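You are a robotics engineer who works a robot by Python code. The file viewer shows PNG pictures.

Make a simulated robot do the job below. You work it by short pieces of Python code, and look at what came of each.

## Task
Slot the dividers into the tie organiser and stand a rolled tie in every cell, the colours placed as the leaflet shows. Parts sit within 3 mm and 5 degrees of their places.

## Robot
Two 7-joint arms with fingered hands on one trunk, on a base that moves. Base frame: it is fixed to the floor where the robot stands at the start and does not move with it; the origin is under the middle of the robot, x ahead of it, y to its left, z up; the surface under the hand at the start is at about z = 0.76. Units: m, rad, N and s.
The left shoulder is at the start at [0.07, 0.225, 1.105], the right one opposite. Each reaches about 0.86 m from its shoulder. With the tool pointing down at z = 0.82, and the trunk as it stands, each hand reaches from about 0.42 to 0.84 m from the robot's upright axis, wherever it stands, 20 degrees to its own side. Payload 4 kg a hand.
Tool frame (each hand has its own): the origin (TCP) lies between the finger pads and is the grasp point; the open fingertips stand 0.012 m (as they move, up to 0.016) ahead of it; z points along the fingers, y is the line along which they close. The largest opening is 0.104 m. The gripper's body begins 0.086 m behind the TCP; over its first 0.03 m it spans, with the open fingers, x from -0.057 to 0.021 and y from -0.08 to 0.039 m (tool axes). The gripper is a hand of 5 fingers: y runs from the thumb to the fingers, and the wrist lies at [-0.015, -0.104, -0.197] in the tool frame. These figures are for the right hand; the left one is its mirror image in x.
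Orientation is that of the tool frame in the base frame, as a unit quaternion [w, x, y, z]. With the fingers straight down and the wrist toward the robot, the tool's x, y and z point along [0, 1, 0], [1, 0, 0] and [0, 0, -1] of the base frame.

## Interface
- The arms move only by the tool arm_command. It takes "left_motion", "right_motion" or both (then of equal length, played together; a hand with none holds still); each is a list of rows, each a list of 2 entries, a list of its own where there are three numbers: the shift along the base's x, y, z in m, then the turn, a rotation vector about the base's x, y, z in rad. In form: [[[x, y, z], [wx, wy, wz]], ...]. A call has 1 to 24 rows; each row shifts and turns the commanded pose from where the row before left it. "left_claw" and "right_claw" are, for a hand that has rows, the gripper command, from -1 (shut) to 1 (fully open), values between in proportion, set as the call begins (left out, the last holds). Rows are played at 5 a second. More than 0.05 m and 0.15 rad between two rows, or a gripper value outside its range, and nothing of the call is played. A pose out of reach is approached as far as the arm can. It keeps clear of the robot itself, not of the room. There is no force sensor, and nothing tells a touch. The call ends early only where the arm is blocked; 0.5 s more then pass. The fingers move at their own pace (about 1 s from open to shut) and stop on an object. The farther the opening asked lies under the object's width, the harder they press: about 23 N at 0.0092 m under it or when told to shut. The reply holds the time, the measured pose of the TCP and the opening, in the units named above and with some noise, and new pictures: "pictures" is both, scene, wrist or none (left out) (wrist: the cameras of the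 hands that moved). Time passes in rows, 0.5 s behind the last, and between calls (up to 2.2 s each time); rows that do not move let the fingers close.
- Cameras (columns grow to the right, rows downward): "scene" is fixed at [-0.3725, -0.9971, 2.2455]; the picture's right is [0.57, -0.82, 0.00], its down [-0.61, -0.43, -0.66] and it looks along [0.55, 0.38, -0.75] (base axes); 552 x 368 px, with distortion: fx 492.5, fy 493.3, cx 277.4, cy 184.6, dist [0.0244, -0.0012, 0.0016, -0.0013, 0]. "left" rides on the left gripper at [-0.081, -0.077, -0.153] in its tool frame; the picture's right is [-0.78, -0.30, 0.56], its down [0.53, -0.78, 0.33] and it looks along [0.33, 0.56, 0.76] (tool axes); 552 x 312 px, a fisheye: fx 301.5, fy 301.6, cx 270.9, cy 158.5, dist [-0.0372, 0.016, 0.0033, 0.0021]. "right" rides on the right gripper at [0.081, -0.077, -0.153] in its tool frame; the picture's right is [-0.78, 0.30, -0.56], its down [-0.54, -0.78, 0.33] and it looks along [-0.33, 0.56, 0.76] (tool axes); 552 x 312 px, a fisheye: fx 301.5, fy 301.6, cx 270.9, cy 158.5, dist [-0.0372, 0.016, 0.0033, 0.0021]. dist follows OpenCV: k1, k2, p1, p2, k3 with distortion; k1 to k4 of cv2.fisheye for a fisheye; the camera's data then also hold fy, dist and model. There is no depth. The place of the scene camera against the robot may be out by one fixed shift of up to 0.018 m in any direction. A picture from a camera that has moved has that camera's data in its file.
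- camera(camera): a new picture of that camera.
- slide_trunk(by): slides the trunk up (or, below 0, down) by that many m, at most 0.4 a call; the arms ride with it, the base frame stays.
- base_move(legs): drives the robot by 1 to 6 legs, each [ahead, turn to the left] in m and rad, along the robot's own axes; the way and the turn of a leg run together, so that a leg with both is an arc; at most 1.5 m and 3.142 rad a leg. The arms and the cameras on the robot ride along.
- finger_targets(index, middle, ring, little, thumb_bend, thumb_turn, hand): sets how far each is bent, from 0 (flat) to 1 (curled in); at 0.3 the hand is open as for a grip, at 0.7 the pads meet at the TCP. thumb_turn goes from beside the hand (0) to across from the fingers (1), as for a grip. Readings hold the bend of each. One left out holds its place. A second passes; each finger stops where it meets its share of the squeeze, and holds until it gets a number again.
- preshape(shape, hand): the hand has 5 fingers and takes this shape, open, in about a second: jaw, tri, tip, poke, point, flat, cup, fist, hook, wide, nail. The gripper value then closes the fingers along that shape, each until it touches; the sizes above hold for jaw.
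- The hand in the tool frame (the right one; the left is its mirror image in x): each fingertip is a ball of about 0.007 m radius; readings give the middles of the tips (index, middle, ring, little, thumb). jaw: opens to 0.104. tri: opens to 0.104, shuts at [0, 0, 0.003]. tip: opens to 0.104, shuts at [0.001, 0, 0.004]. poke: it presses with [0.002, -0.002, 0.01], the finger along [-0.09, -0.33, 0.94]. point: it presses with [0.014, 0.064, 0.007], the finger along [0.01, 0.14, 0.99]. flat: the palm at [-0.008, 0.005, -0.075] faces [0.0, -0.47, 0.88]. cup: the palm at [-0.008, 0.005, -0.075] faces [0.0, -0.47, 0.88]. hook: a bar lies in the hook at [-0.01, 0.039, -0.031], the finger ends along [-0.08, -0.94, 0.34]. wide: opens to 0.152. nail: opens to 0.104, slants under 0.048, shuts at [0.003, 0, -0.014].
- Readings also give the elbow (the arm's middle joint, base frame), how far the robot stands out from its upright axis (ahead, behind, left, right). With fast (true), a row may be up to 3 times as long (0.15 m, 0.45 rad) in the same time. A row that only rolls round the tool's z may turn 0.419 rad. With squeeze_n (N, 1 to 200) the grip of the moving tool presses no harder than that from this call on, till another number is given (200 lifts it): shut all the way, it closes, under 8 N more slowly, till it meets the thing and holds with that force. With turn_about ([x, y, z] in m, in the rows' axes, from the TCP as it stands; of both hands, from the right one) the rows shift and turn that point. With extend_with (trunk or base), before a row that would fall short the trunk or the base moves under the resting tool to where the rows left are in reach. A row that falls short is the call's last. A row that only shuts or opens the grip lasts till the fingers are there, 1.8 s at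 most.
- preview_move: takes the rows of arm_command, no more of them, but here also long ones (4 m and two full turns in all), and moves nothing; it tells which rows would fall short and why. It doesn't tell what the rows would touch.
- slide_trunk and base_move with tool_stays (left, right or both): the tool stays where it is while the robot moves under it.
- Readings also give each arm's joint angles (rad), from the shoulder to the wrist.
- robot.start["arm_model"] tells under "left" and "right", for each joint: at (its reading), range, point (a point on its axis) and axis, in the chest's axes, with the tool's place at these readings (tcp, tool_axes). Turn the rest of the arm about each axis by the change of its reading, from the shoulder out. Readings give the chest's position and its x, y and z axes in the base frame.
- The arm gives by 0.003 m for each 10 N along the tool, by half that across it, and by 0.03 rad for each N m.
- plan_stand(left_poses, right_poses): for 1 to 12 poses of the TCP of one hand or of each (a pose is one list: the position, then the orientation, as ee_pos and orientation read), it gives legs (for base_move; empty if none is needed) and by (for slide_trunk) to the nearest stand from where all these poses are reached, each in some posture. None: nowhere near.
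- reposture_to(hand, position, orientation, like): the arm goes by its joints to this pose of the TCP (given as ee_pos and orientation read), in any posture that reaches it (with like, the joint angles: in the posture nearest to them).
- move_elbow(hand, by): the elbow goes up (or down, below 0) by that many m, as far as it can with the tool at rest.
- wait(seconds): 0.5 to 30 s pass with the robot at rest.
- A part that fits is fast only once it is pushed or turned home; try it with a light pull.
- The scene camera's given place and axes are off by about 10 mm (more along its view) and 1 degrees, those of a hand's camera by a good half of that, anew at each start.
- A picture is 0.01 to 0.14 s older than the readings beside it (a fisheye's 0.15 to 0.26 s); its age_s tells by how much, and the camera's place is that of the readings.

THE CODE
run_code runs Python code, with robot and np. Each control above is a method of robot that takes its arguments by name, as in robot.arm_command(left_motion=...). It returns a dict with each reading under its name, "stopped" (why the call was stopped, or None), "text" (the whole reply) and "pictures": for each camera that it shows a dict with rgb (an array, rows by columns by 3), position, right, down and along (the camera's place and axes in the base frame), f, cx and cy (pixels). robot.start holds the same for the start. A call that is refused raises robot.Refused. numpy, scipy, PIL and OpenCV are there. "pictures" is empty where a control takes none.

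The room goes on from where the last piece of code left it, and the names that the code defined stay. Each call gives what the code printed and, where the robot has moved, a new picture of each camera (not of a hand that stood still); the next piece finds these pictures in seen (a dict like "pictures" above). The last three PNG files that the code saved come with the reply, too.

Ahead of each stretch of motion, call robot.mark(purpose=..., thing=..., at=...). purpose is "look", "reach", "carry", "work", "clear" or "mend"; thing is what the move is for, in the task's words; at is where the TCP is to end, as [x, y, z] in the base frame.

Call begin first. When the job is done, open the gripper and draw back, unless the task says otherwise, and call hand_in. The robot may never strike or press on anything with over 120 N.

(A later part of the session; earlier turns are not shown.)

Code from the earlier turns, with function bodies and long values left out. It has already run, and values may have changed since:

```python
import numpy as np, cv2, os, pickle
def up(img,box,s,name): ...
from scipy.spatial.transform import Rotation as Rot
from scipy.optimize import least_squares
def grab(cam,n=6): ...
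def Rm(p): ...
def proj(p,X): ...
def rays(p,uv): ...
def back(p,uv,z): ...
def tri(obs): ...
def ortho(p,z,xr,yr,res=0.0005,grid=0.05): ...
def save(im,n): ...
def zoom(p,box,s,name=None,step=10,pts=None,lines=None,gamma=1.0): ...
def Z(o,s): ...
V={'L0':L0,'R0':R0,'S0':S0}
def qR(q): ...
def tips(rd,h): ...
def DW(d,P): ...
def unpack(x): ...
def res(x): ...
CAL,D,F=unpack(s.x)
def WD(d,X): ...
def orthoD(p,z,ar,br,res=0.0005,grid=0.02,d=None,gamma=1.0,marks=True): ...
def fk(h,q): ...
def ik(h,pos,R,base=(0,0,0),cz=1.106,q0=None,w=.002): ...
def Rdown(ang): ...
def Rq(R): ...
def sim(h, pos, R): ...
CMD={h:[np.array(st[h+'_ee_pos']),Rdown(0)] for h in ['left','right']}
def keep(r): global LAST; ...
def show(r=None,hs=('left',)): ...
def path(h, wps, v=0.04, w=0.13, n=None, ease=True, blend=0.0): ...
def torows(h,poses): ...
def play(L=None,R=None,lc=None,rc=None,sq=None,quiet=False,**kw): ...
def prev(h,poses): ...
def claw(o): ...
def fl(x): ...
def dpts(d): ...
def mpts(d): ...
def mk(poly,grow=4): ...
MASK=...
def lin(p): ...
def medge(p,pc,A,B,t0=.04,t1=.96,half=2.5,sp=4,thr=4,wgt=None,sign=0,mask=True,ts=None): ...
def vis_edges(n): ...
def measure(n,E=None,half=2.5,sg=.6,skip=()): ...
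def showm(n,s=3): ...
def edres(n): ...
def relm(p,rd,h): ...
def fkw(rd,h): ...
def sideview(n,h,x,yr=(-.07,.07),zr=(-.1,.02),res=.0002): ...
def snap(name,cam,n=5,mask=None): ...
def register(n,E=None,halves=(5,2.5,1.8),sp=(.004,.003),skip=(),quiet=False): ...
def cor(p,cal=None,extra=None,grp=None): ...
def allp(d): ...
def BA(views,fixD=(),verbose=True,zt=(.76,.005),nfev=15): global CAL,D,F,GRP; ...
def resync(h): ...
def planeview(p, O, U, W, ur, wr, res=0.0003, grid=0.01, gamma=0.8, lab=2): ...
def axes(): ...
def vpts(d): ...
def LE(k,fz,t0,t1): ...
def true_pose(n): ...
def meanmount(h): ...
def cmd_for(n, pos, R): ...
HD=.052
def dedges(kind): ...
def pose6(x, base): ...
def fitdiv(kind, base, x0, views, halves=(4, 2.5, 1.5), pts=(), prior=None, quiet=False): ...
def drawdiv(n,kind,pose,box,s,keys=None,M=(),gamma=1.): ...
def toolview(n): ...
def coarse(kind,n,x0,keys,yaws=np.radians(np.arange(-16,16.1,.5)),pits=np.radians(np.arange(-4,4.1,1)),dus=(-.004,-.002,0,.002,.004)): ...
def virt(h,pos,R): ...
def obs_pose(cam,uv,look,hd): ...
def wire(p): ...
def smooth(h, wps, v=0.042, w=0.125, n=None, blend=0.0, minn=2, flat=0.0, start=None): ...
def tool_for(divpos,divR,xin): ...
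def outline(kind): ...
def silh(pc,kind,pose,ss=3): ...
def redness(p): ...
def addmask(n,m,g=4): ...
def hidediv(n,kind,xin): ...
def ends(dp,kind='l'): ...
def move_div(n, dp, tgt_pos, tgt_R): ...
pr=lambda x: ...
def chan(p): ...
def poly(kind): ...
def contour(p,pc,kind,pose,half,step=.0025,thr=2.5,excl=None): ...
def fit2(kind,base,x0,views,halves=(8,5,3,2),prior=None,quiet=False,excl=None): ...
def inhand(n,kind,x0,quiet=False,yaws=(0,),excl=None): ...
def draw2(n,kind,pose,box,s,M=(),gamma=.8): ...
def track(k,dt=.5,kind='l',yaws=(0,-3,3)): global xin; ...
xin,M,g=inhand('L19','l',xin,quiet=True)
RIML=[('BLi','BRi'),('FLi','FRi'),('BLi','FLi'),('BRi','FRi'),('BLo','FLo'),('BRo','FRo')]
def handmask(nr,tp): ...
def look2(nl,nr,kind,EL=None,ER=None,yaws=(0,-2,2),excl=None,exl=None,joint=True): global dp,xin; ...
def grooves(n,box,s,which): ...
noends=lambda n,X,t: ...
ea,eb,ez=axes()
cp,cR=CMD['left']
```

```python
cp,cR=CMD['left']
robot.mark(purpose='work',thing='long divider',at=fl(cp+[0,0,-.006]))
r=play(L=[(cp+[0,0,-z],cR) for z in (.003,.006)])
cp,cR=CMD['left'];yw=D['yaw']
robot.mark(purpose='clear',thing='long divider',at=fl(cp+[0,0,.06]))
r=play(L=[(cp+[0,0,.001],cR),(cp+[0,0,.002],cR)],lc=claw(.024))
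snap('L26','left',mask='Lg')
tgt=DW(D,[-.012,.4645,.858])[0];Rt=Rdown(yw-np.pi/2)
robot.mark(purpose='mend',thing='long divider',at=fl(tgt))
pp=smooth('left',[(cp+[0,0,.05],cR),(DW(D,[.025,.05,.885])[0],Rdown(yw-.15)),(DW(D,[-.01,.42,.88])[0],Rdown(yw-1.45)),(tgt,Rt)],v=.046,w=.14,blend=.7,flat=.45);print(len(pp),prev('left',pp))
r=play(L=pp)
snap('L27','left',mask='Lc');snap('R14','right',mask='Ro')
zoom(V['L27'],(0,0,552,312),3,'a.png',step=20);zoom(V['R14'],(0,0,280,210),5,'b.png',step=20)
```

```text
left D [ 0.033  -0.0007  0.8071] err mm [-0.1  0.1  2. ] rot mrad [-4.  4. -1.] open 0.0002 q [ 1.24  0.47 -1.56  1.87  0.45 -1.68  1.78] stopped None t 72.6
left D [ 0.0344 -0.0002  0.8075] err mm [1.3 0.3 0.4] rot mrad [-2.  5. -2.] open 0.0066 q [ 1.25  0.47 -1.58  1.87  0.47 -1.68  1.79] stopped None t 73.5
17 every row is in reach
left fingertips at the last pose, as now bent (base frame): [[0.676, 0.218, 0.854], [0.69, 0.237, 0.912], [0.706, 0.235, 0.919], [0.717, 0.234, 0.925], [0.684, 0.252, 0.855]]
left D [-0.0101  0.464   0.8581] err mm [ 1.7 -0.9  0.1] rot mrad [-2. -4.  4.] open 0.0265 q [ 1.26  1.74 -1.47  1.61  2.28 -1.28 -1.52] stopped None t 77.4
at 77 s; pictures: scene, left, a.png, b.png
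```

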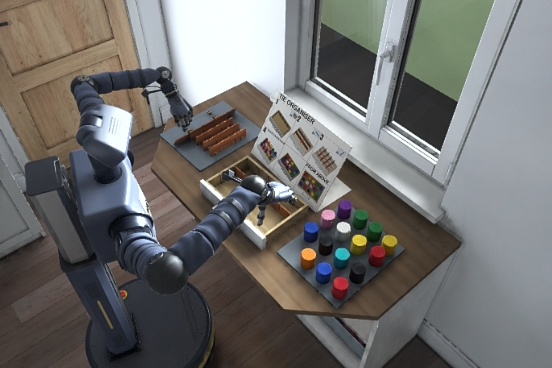

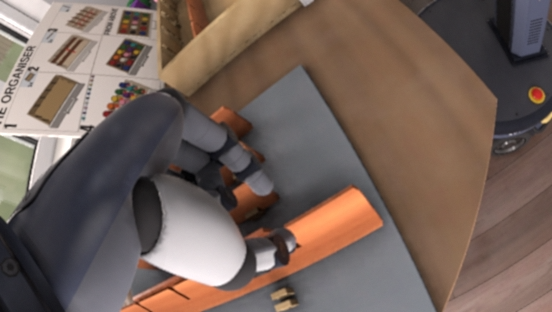

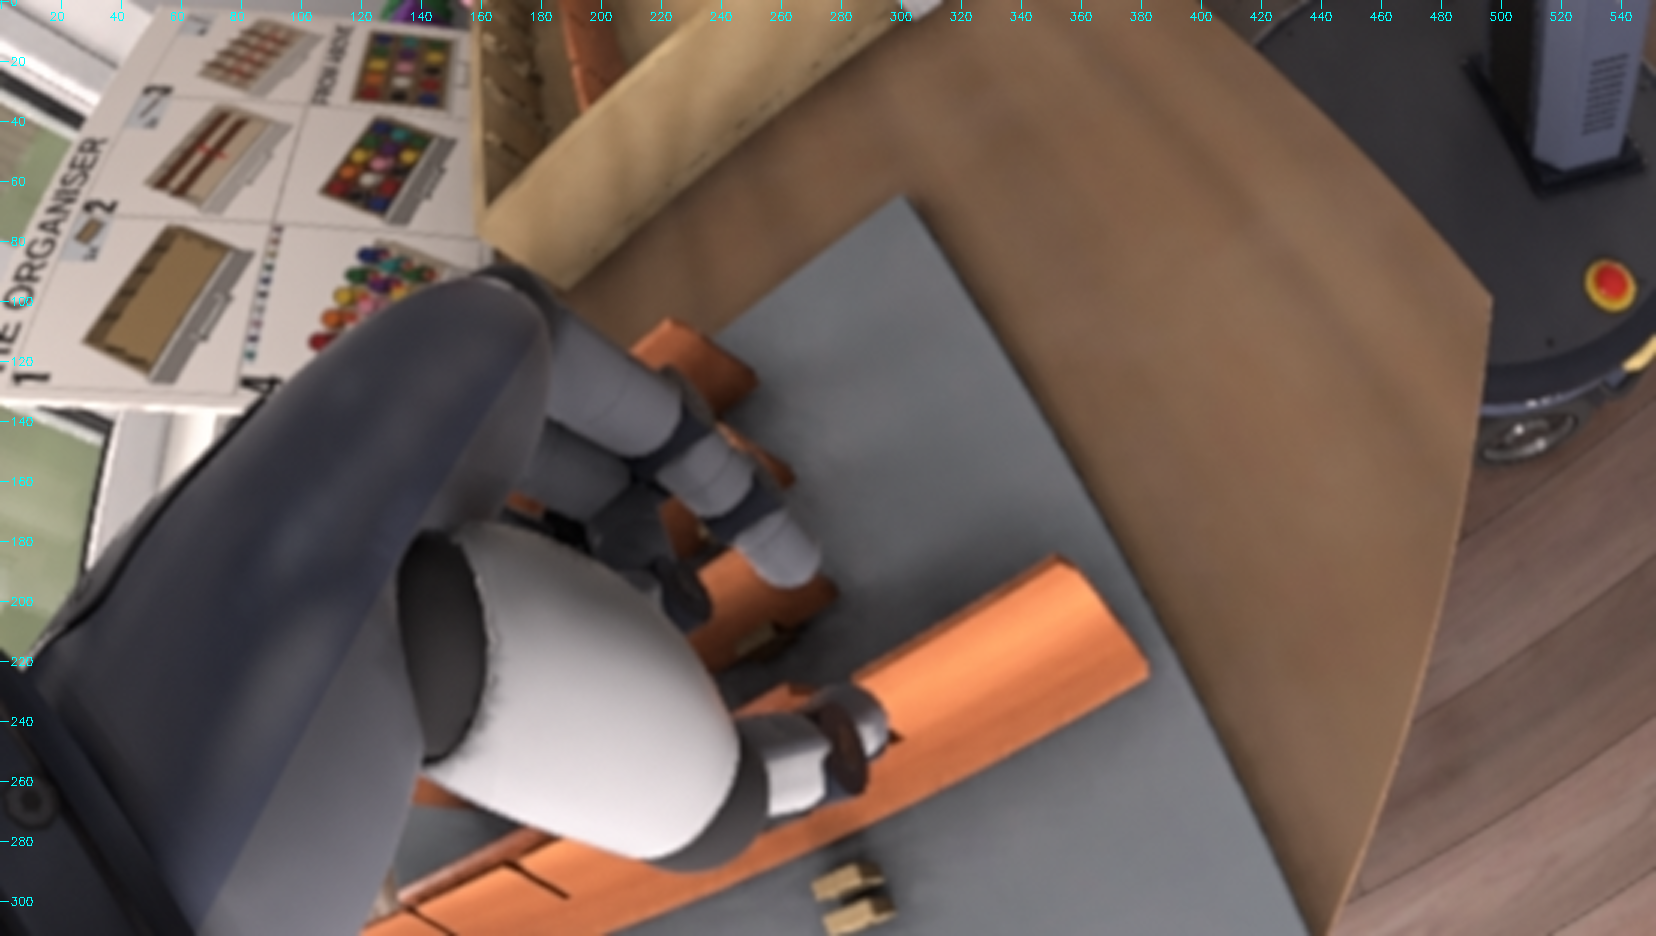

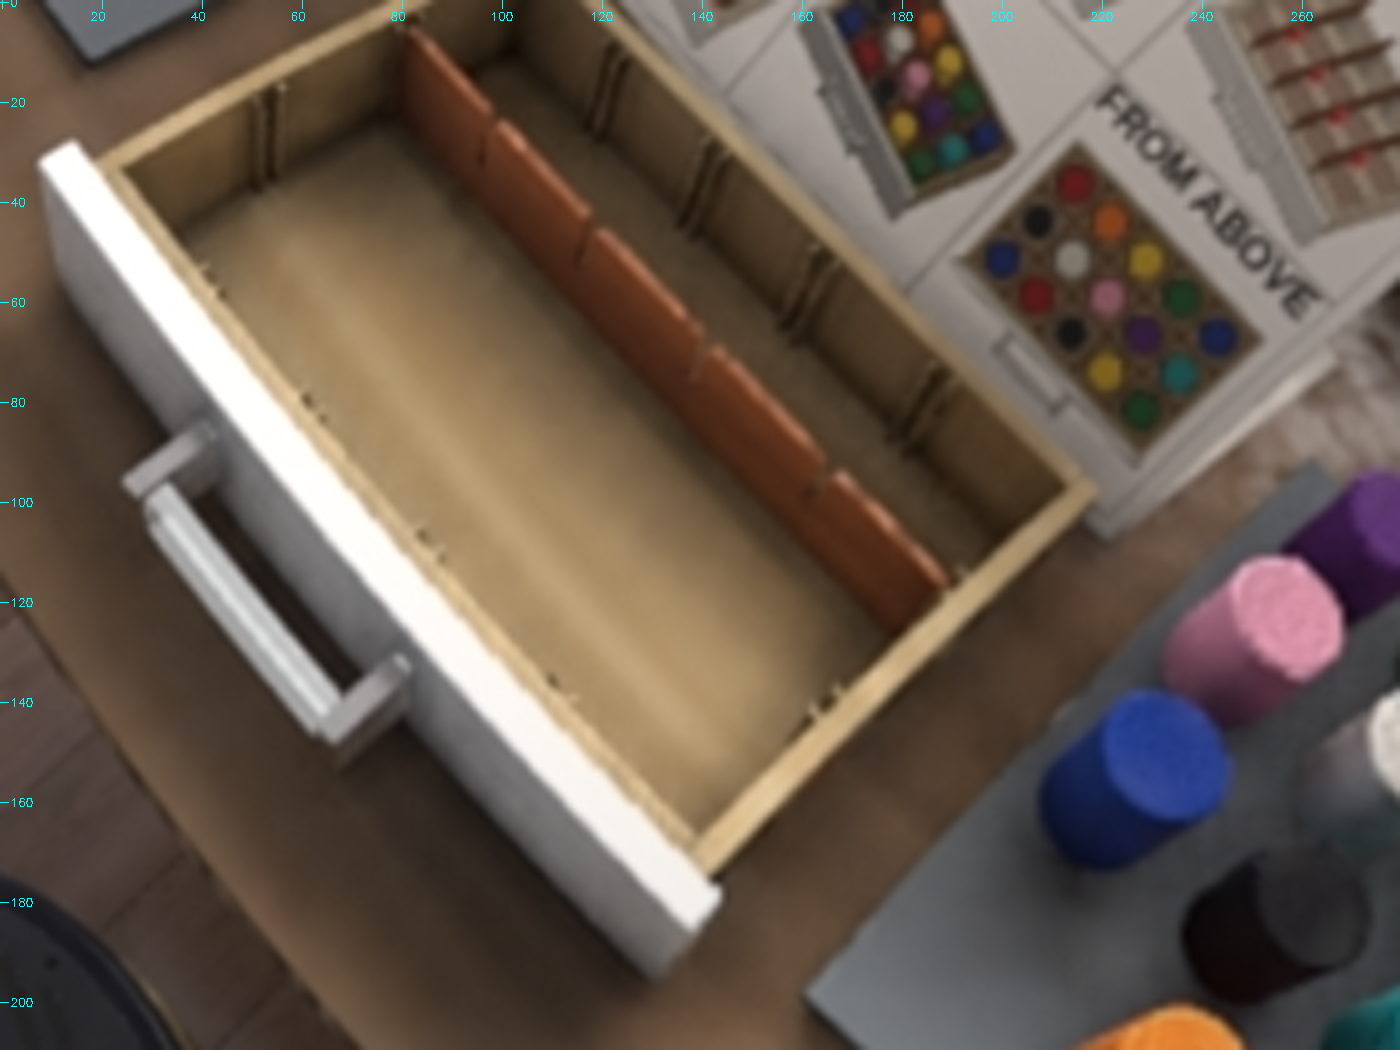

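```python
EMAT=[('matL','matNL',.02,.85),('matL','matFR',.02,.2),('BLob','FLob',.05,.95),('BLi','FLi',.05,.6)]
register('L27',E=EMAT,sp=(.003,.002))
print(WD(D,true_pose('L27')[0]))
# base frame at the middle of the foot edge
def lean_pose(a,b,yaw,tilt):
    R=Rdown(D['yaw']-np.pi/2+yaw)@Rot.from_rotvec([tilt,0,0]).as_matrix()
    foot=DW(D,[a,b,D['zm']+.002*abs(np.sin(tilt))])[0];return foot-R@[0,0,HD],R
V['L27']['hmask']=MASK['Lc']
from scipy.optimize import minimize
xx=np.array([.111,.483,.002,.45])
for half in (6,4,2,2):
    X,uv,nr,tag=contour(V['L27'],cor(V['L27']),'l',lean_pose(*xx),half)
    ok=~(((tag=='top')|(np.char.startswith(tag,'slot')))&(X[:,0]>-.1));X,uv,nr,tag=X[ok],uv[ok],nr[ok],tag[ok]
    def f(x):
        o,R=lean_pose(*x);return ((proj(cor(V['L27']),o+X@R.T)-uv)*nr).sum(1)
    xx=least_squares(f,xx,loss='soft_l1',f_scale=.5,x_scale=[.001,.001,.01,.01]).x
print(xx,np.degrees(xx[2:]),np.abs(f(xx)).mean(),len(X));dp=lean_pose(*xx);ends(dp)
save(draw2('L27','l',dp,(110,150,420,312),5,[('L27',X,uv)]),'a.png')
```

```text
L27 ex [ 0.   0.4  1.4 -0.4 -2.8  0.7] sd [2.4 2.5 1.7 0.3 0.8 1. ]
L27 [('matL-matNL', 61, 0.01), ('matL-matFR', 13, 0.07), ('BLob-FLob', 32, -0.01), ('BLi-FLi', 19, 0.07)]
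[[-0.0117  0.4624  0.8593]]
[0.1098 0.4806 0.0054 0.4378] [ 0.3079 25.084 ] 0.15328503989589765 99
bottom N,F [[-56.7, 479.7, 769.6], [276.3, 481.5, 769.6]] top [[-56.6, 457.6, 816.7], [276.4, 459.4, 816.7]]
at 77 s; pictures: a.png
```

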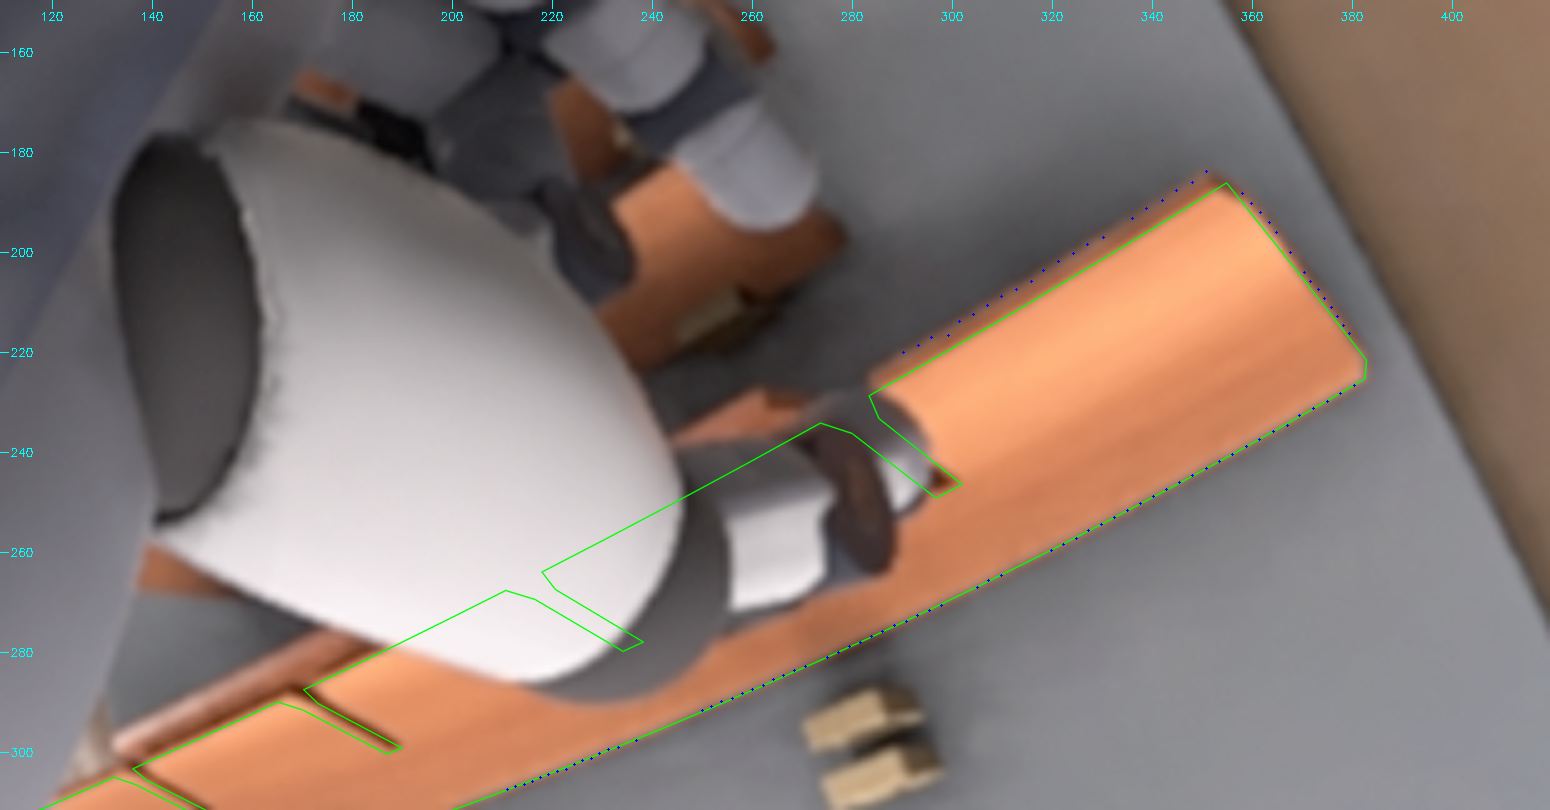

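```python
Rg=Rdown(yw-np.pi/2+.004)
c1=cmd_for('L27',DW(D,[-.012,.4627,.8105])[0],Rg);c2=cmd_for('L27',DW(D,[-.012,.4812,.8115])[0],Rg)
robot.mark(purpose='mend',thing='long divider',at=fl(c2[0]))
r=play(L=smooth('left',[c1],n=5))
r=play(L=[c1]+smooth('left',[c2],n=6),lc=claw(.010));print(r['left_fingertips'])
snap('L28','left',mask='Lc');V['L28']['ex']=V['L27']['ex'].copy()
register('L28',E=EMAT,sp=(.003,.002));print(WD(D,true_pose('L28')[0]))
def fitlean(n,xx,ok_fn=None,halves=(6,4,2,2),kind='l'):
    V[n]['hmask']=V[n]['mask']
    for half in halves:
        X,uv,nr,tag=contour(V[n],cor(V[n]),kind,lean_pose(*xx),half)
        ok=ok_fn(X,tag) if ok_fn else np.ones(len(X),bool);X,uv,nr,tag=X[ok],uv[ok],nr[ok],tag[ok]
        def f(x):
            o,R=lean_pose(*x);return ((proj(cor(V[n]),o+X@R.T)-uv)*nr).sum(1)
        xx=least_squares(f,xx,loss='soft_l1',f_scale=.5,x_scale=[.001,.001,.01,.01]).x
    print(xx,np.degrees(xx[2:]),np.abs(f(xx)).mean(),len(X));ends(lean_pose(*xx),kind);return xx,[(n,X,uv)]
xx,M=fitlean('L28',np.array([.11,.4806,.005,0.]),lambda X,tag:~(((tag=='top')|(np.char.startswith(tag,'slot')))&(X[:,0]>-.1)))
save(draw2('L28','l',lean_pose(*xx),(60,100,420,312),4.4,M),'a.png')
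```

```text
left D [-0.0127  0.4641  0.8092] err mm [-0.6 -0.5 -0. ] rot mrad [-4. -1.  2.] open 0.0265 q [ 1.2   1.71 -1.56  1.58  2.32 -1.16 -1.62] stopped None t 78.7
left D [-0.0132  0.4819  0.81  ] err mm [-1.1 -1.1 -0.2] rot mrad [ 3.  4. -0.] open 0.0117 q [ 1.2   1.71 -1.56  1.53  2.33 -1.2  -1.66] stopped None t 81.4
[[-0.0008, 0.0117, 0.0041], [0.008, -0.0026, -0.051], [0.0246, -0.0071, -0.0591], [0.0376, -0.0081, -0.0656], [0.0001, -0.0137, 0.0031]]
L28 ex [-1.1 -0.3 -2.7 -1.1  1.8 -0.4] sd [2.2 2.6 1.6 0.2 1.1 1. ]
L28 [('matL-matNL', 65, -0.02), ('matL-matFR', 14, -0.07), ('BLob-FLob', 25, -0.07), ('BLi-FLi', 10, -0.03)]
[[-0.0135  0.4837  0.8098]]
[ 0.1114  0.483  -0.0128  0.0852] [-0.7319  4.8827] 0.17506510857023505 66
bottom N,F [[-55.1, 485.1, 769.0], [277.9, 480.9, 769.0]] top [[-55.1, 480.7, 820.8], [277.9, 476.5, 820.8]]
at 81 s; pictures: scene, left, a.png
```

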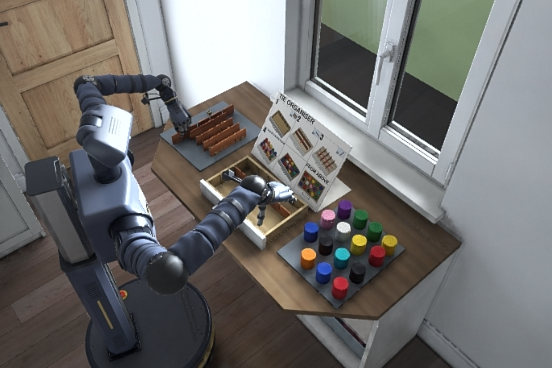

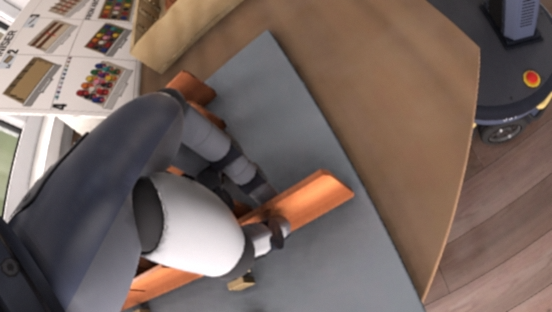

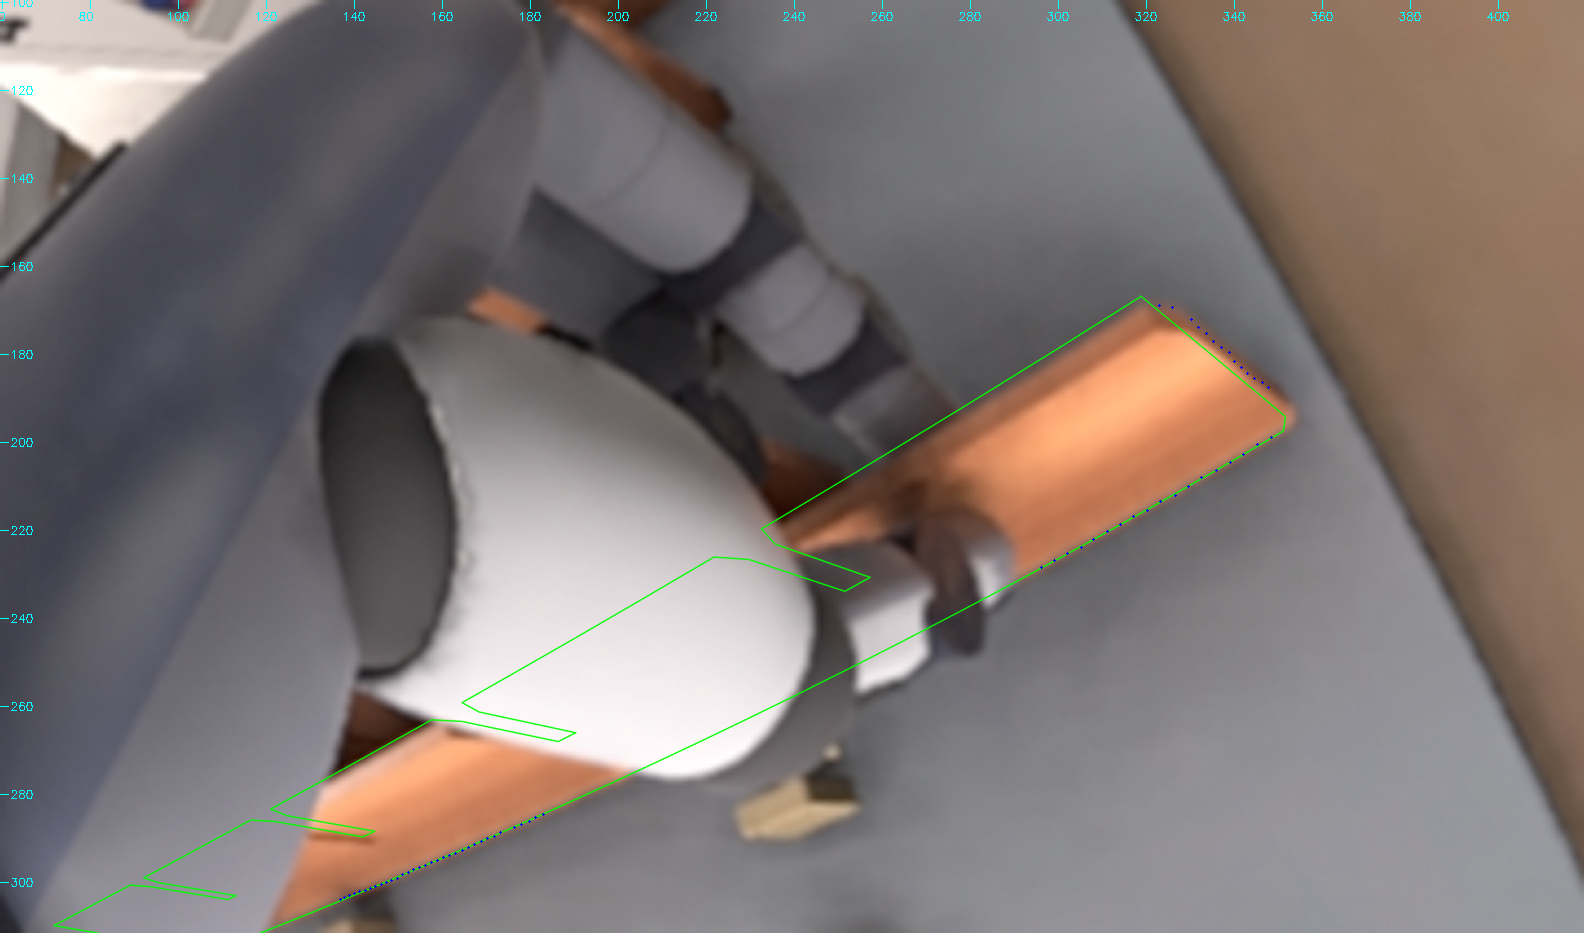

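```python
xx,M=fitlean('L28',np.array([.11,.483,-.01,-.03]),lambda X,tag:~(((tag=='top')|(np.char.startswith(tag,'slot')))&(X[:,0]>-.1)),halves=(6,4,2))
cp,cR=CMD['left'];ea,eb,ez=axes()
pp=smooth('left',[(cp-.124*ea,cR)],v=.025);print(len(pp),prev('left',pp))
robot.mark(purpose='mend',thing='long divider',at=fl(pp[-1][0]))
r=play(L=[(cp,cR)],lc=claw(.0022));print(r['left_fingertips'],r['left_bend'])
snap('L29','left',mask='Lg');V['L29']['ex']=V['L28']['ex'].copy()
zoom(V['L29'],(60,100,420,312),4.4,'a.png')
```

```text
[ 0.1104  0.4829 -0.0134 -0.0089] [-0.7678 -0.5074] 0.2858852104470712 77
bottom N,F [[-56.1, 485.1, 768.8], [276.9, 480.7, 768.8]] top [[-56.1, 485.6, 820.8], [276.9, 481.1, 820.8]]
8 every row is in reach
left fingertips at the last pose, as now bent (base frame): [[0.559, 0.269, 0.806], [0.571, 0.281, 0.861], [0.589, 0.281, 0.869], [0.601, 0.28, 0.874], [0.566, 0.294, 0.807]]
left D [-0.013   0.4818  0.81  ] err mm [-1.  -1.2 -0.2] rot mrad [ 3.  4. -0.] open 0.0075 q [ 1.2   1.71 -1.56  1.53  2.33 -1.2  -1.66] stopped None t 82.5
[[-0.002, 0.0063, 0.003], [0.0081, -0.0042, -0.052], [0.0249, -0.0078, -0.0605], [0.0363, -0.0074, -0.0653], [-0.0003, -0.0066, 0.0016]] [0.71, 0.96, 0.98, 0.99, 0.68, 1.0]
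at 83 s; pictures: scene, left, a.png
```

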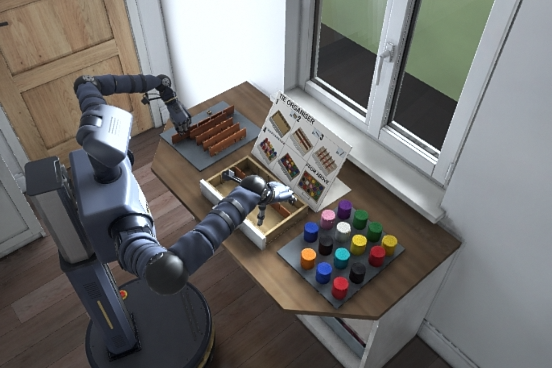

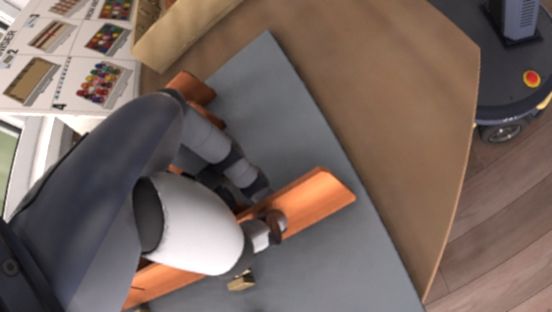

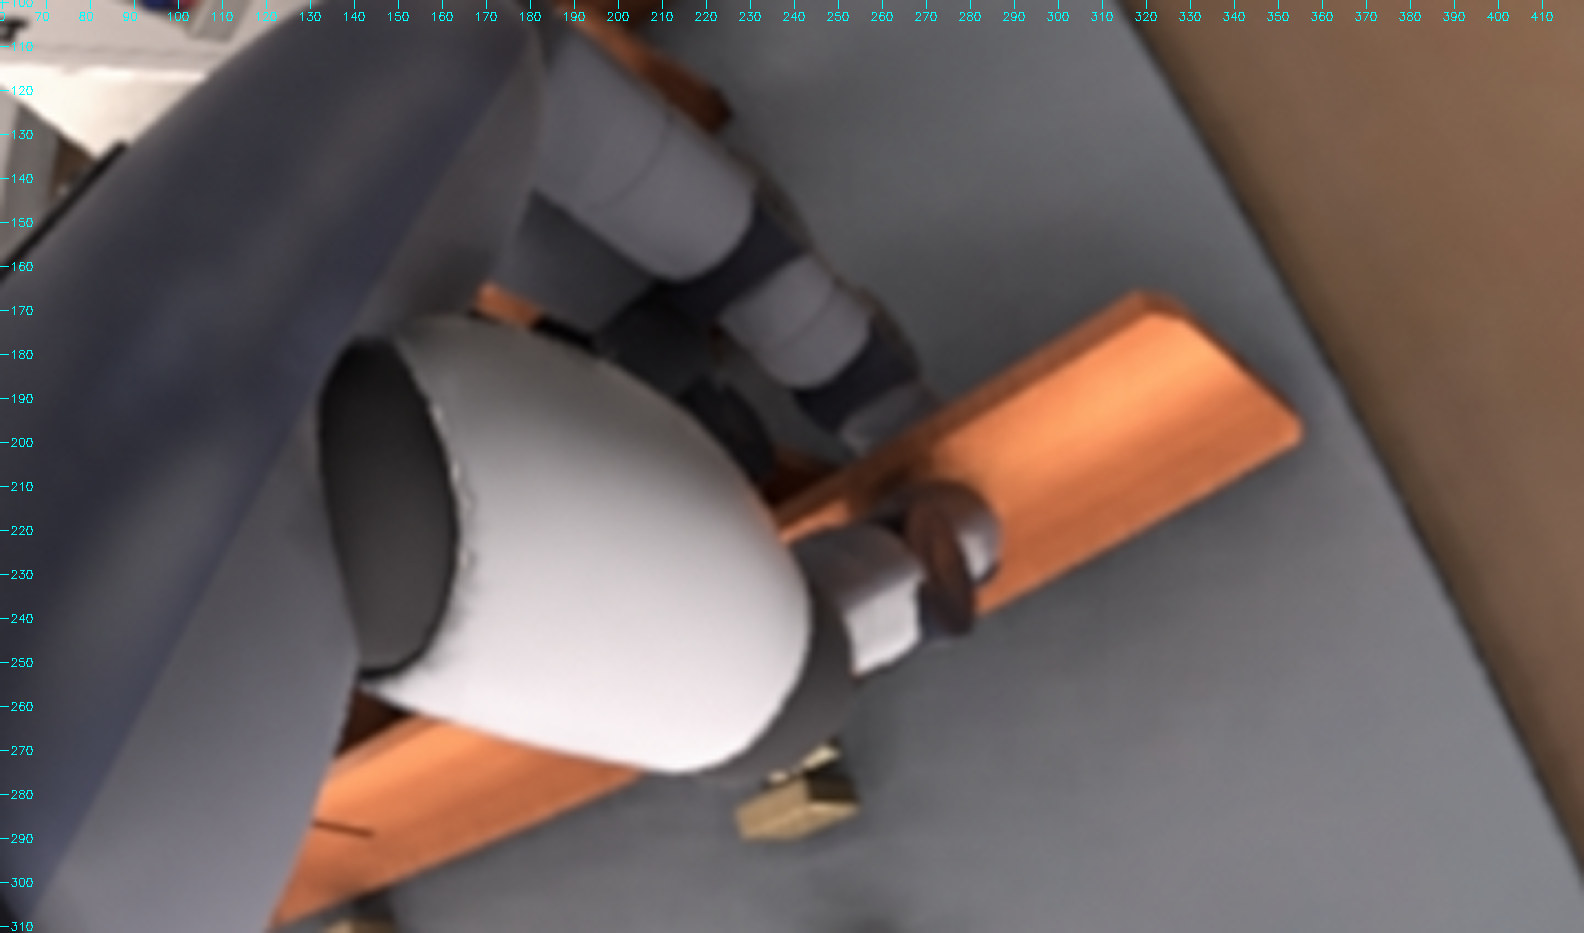

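```python
r=play(L=pp);print(r['left_fingertips'],r['left_bend'])
snap('L30','left',mask='Lg');snap('S3','scene',6)
zoom(V['L30'],(0,0,552,312),3,'a.png',step=20);zoom(V['S3'],(125,70,265,180),10,'b.png',gamma=.8)
```

```text
left D [-0.1376  0.4827  0.8103] err mm [-1.4 -0.3  0.1] rot mrad [ 3.  4. -0.] open 0.0053 q [ 1.22  2.06 -1.7   1.92  2.3  -1.08 -1.71] stopped None t 84.6
[[-0.0023, 0.0062, 0.0037], [0.0084, -0.0027, -0.0591], [0.0256, -0.0055, -0.0655], [0.0366, -0.0053, -0.0691], [-0.0019, -0.0075, 0.0021]] [0.7, 1.0, 1.0, 1.0, 0.68, 1.0]
at 85 s; pictures: scene, left, a.png, b.png
```

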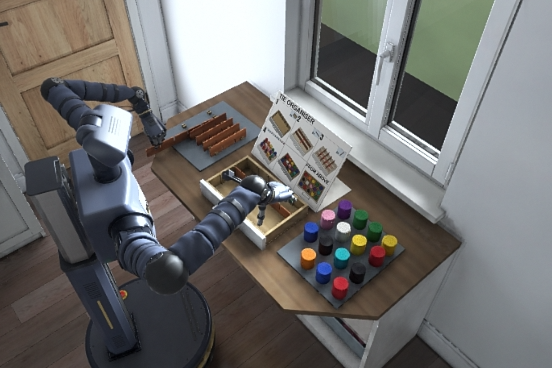

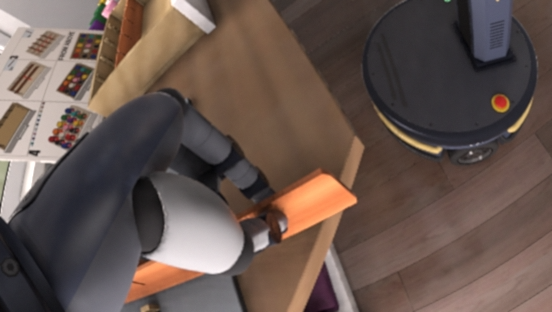

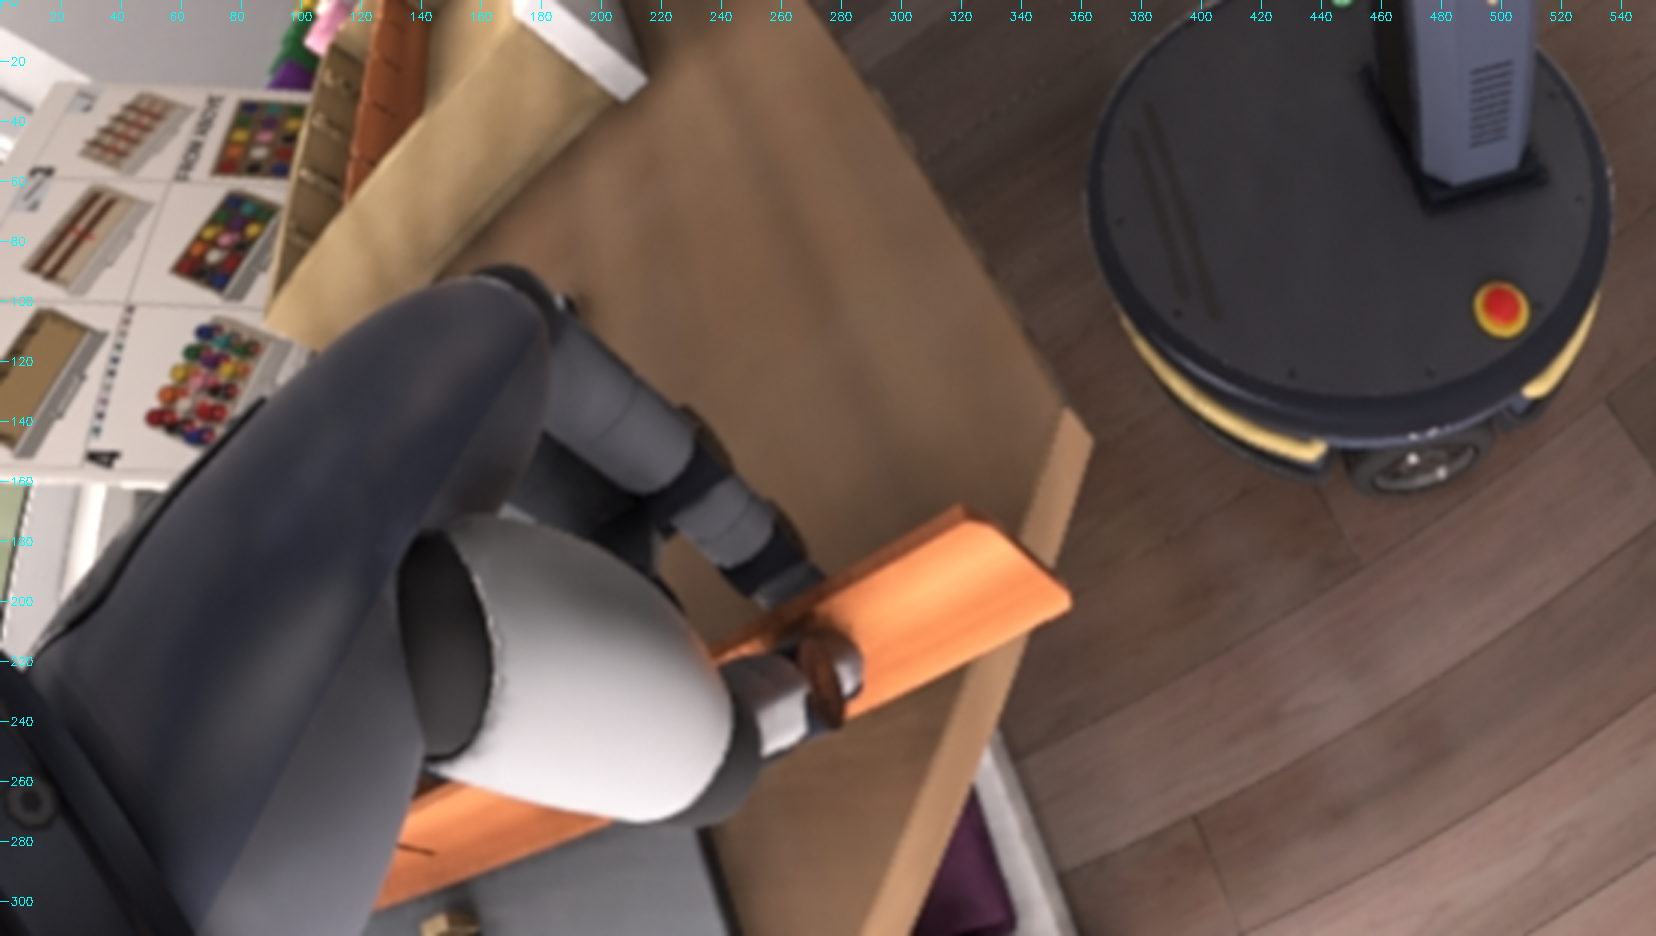

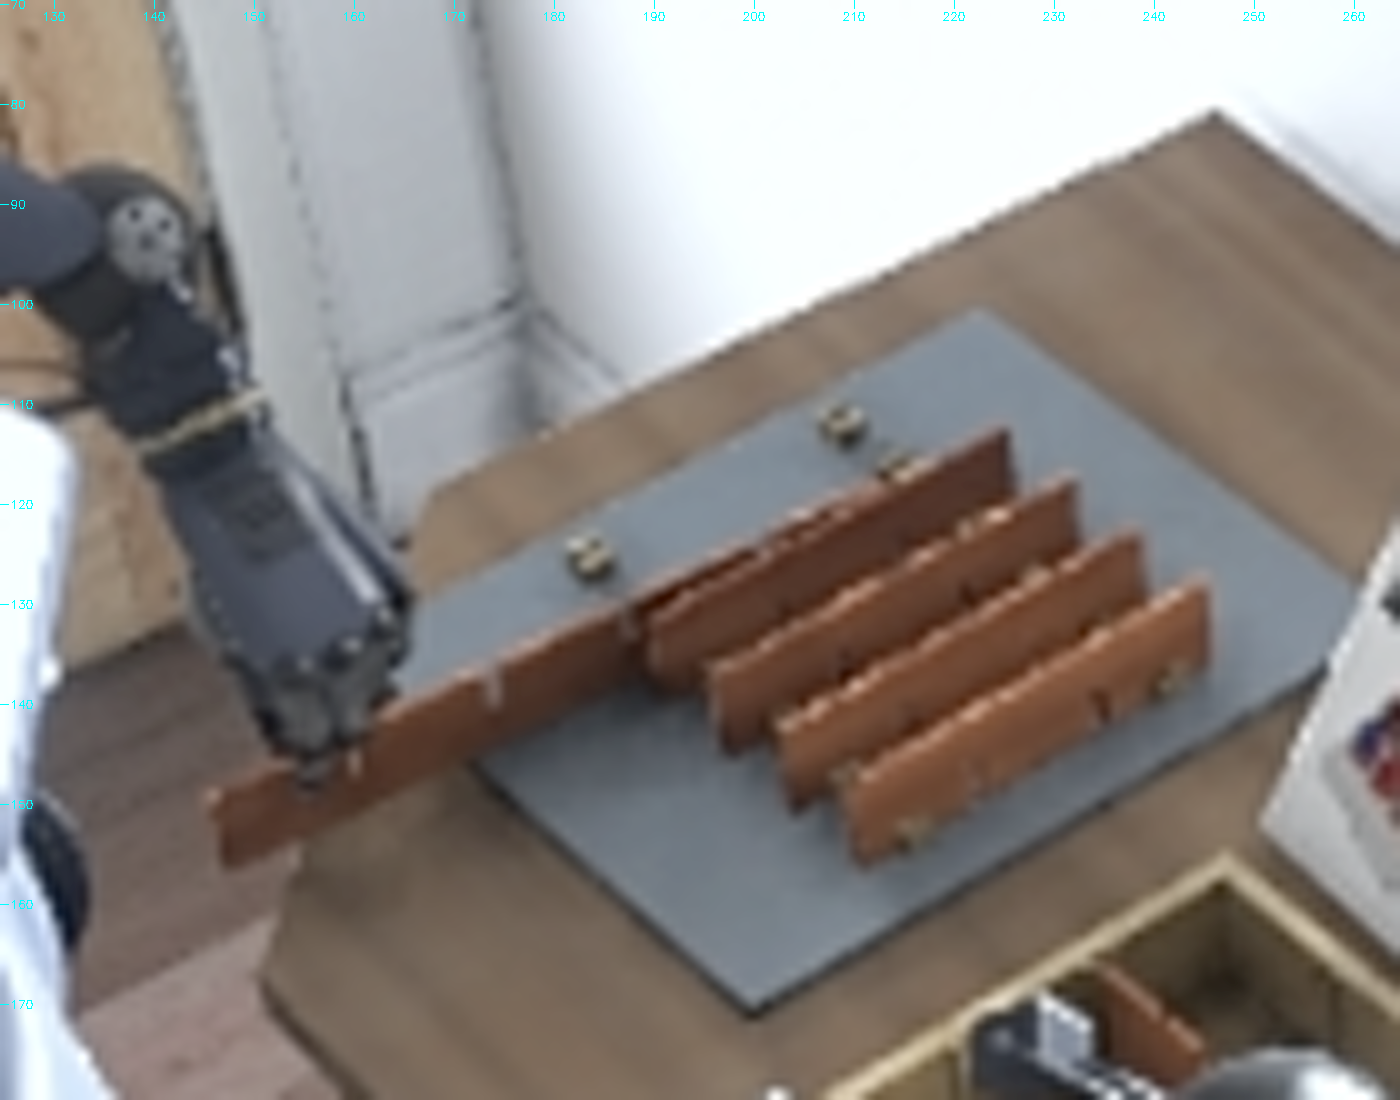

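```python
V['L30']['ex']=V['L28']['ex'].copy()
okf=lambda X,tag:~(((tag=='top')|(np.char.startswith(tag,'slot')))&(X[:,0]>-.1))
xx,M=fitlean('L30',np.array([-.014,.482,-.03,.05]),okf,halves=(8,6,4,2))
print(WD(D,true_pose('L30')[0]))
cp,cR=CMD['left']
r=play(L=[(cp,cR)],lc=claw(.009));print(r['left_fingertips'],r['left_bend'])
snap('L31','left',mask='Lc');V['L31']['ex']=V['L28']['ex'].copy()
xx,M=fitlean('L31',xx,okf,halves=(8,6,4,2));print(WD(D,true_pose('L31')[0]))
save(draw2('L31','l',lean_pose(*xx),(60,100,420,312),4.4,M),'a.png')
```

```text
[-0.0152  0.4808 -0.0562  0.1054] [-3.2224  6.0364] 0.19393280792538986 89
bottom N,F [[-181.4, 490.2, 769.0], [151.0, 471.5, 769.0]] top [[-181.7, 484.7, 820.7], [150.7, 466.0, 820.7]]
[[-0.1388  0.4833  0.8095]]
left D [-0.1377  0.4825  0.8103] err mm [-1.6 -0.5  0.1] rot mrad [ 3.  4. -0.] open 0.007 q [ 1.22  2.06 -1.7   1.92  2.3  -1.08 -1.71] stopped None t 85.3
[[-0.0026, 0.0076, 0.0044], [0.0084, -0.0027, -0.0591], [0.0256, -0.0055, -0.0655], [0.0366, -0.0053, -0.0691], [-0.001, -0.0092, 0.0014]] [0.69, 1.0, 1.0, 1.0, 0.67, 1.0]
[-0.0156  0.4804 -0.0607  0.1013] [-3.475   5.8025] 0.20253936903418956 73
bottom N,F [[-181.8, 490.5, 769.0], [150.6, 470.3, 769.0]] top [[-182.1, 485.3, 820.7], [150.2, 465.1, 820.7]]
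[[-0.1389  0.4831  0.8094]]
at 85 s; pictures: scene, a.png
```

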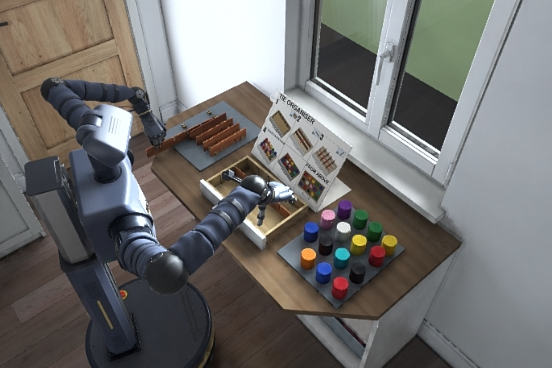

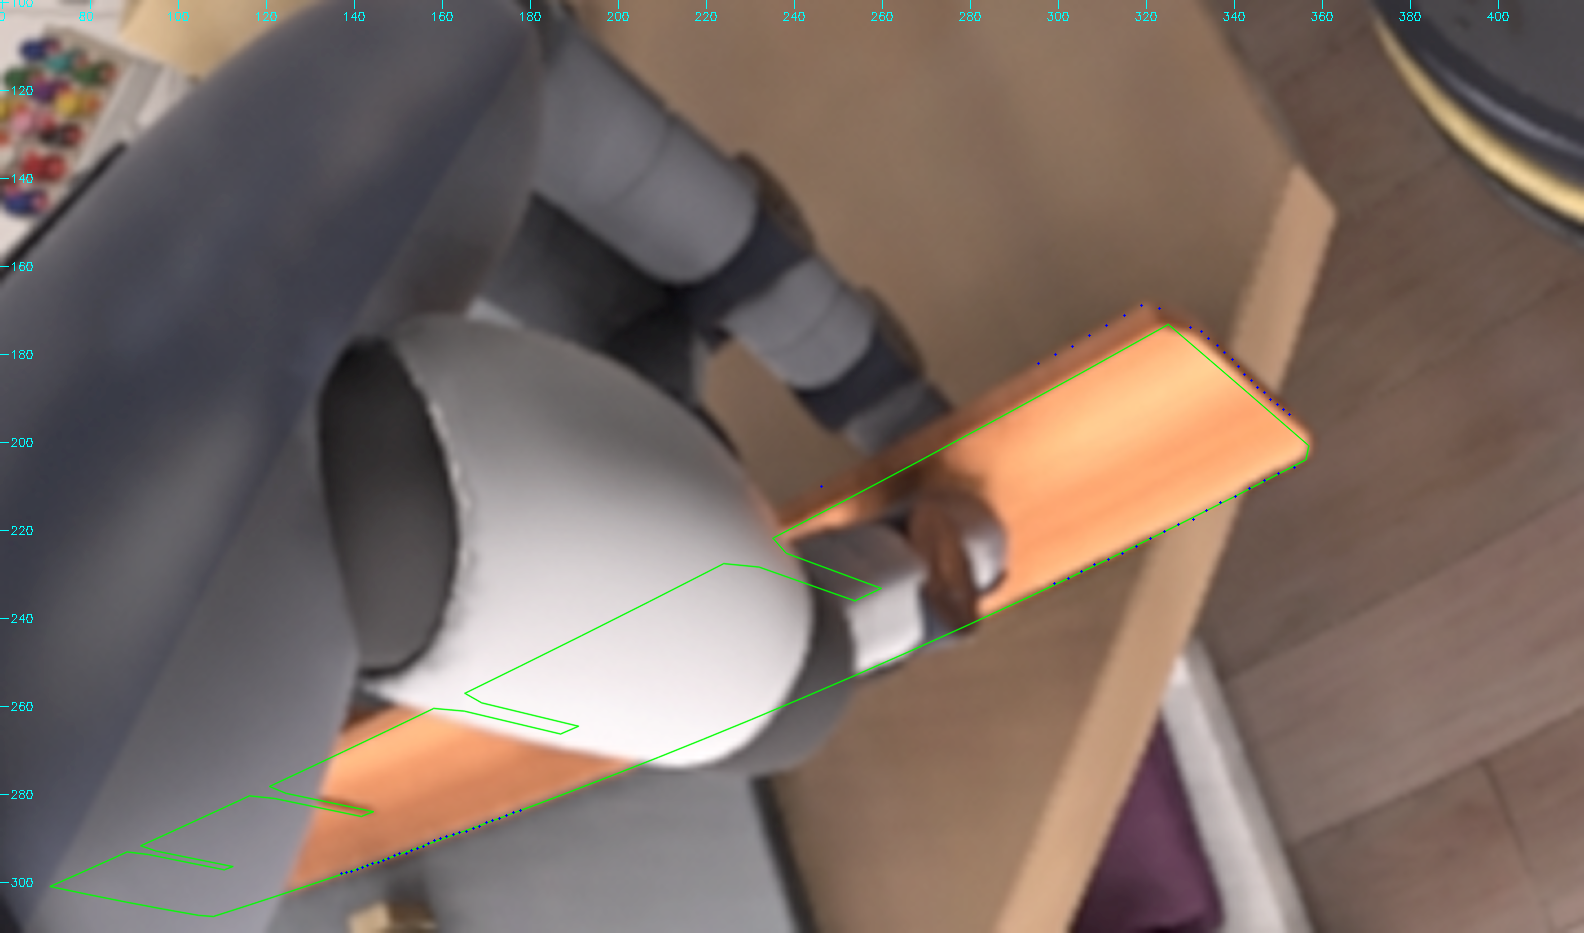

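```python
o,R=lean_pose(xx[0],xx[1],xx[2],0.)
Rg=R
c1=cmd_for('L31',o+R@[-.121,-.0008,.0095],Rg);c2=cmd_for('L31',o+R@[.0012,-.0008,.0095],Rg)
print(WD(D,c1[0]),WD(D,c2[0]))
robot.mark(purpose='reach',thing='long divider',at=fl(c2[0]))
r=play(L=smooth('left',[c1],n=3));print(r['left_fingertips'])
snap('L32','left',mask='Lc');V['L32']['ex']=V['L28']['ex'].copy()
xx,M=fitlean('L32',np.r_[xx[:3],.02],okf,halves=(8,6,4,2));print(WD(D,true_pose('L32')[0]))
save(draw2('L32','l',lean_pose(*xx),(60,100,420,312),4.4,M),'a.png')
```

```text
[[-0.1338  0.4887  0.8121]] [[-0.0118  0.4813  0.8121]]
left D [-0.1335  0.4874  0.8125] err mm [-0.1 -1.3  0.4] rot mrad [-0.  6.  0.] open 0.0113 q [ 1.23  2.04 -1.7   1.89  2.31 -1.14 -1.76] stopped None t 86.3
[[-0.0032, 0.0084, 0.0021], [0.0084, -0.0027, -0.0591], [0.0255, -0.0057, -0.0646], [0.0372, -0.0056, -0.0704], [-0.0005, -0.0099, 0.0014]]
[-0.0123  0.4808 -0.071   0.0442] [-4.0656  2.53  ] 0.18787908122499952 78
bottom N,F [[-178.4, 492.6, 768.9], [153.8, 469.0, 768.9]] top [[-178.5, 490.3, 820.8], [153.6, 466.7, 820.8]]
[[-0.1353  0.4888  0.8127]]
at 86 s; pictures: scene, left, a.png
```

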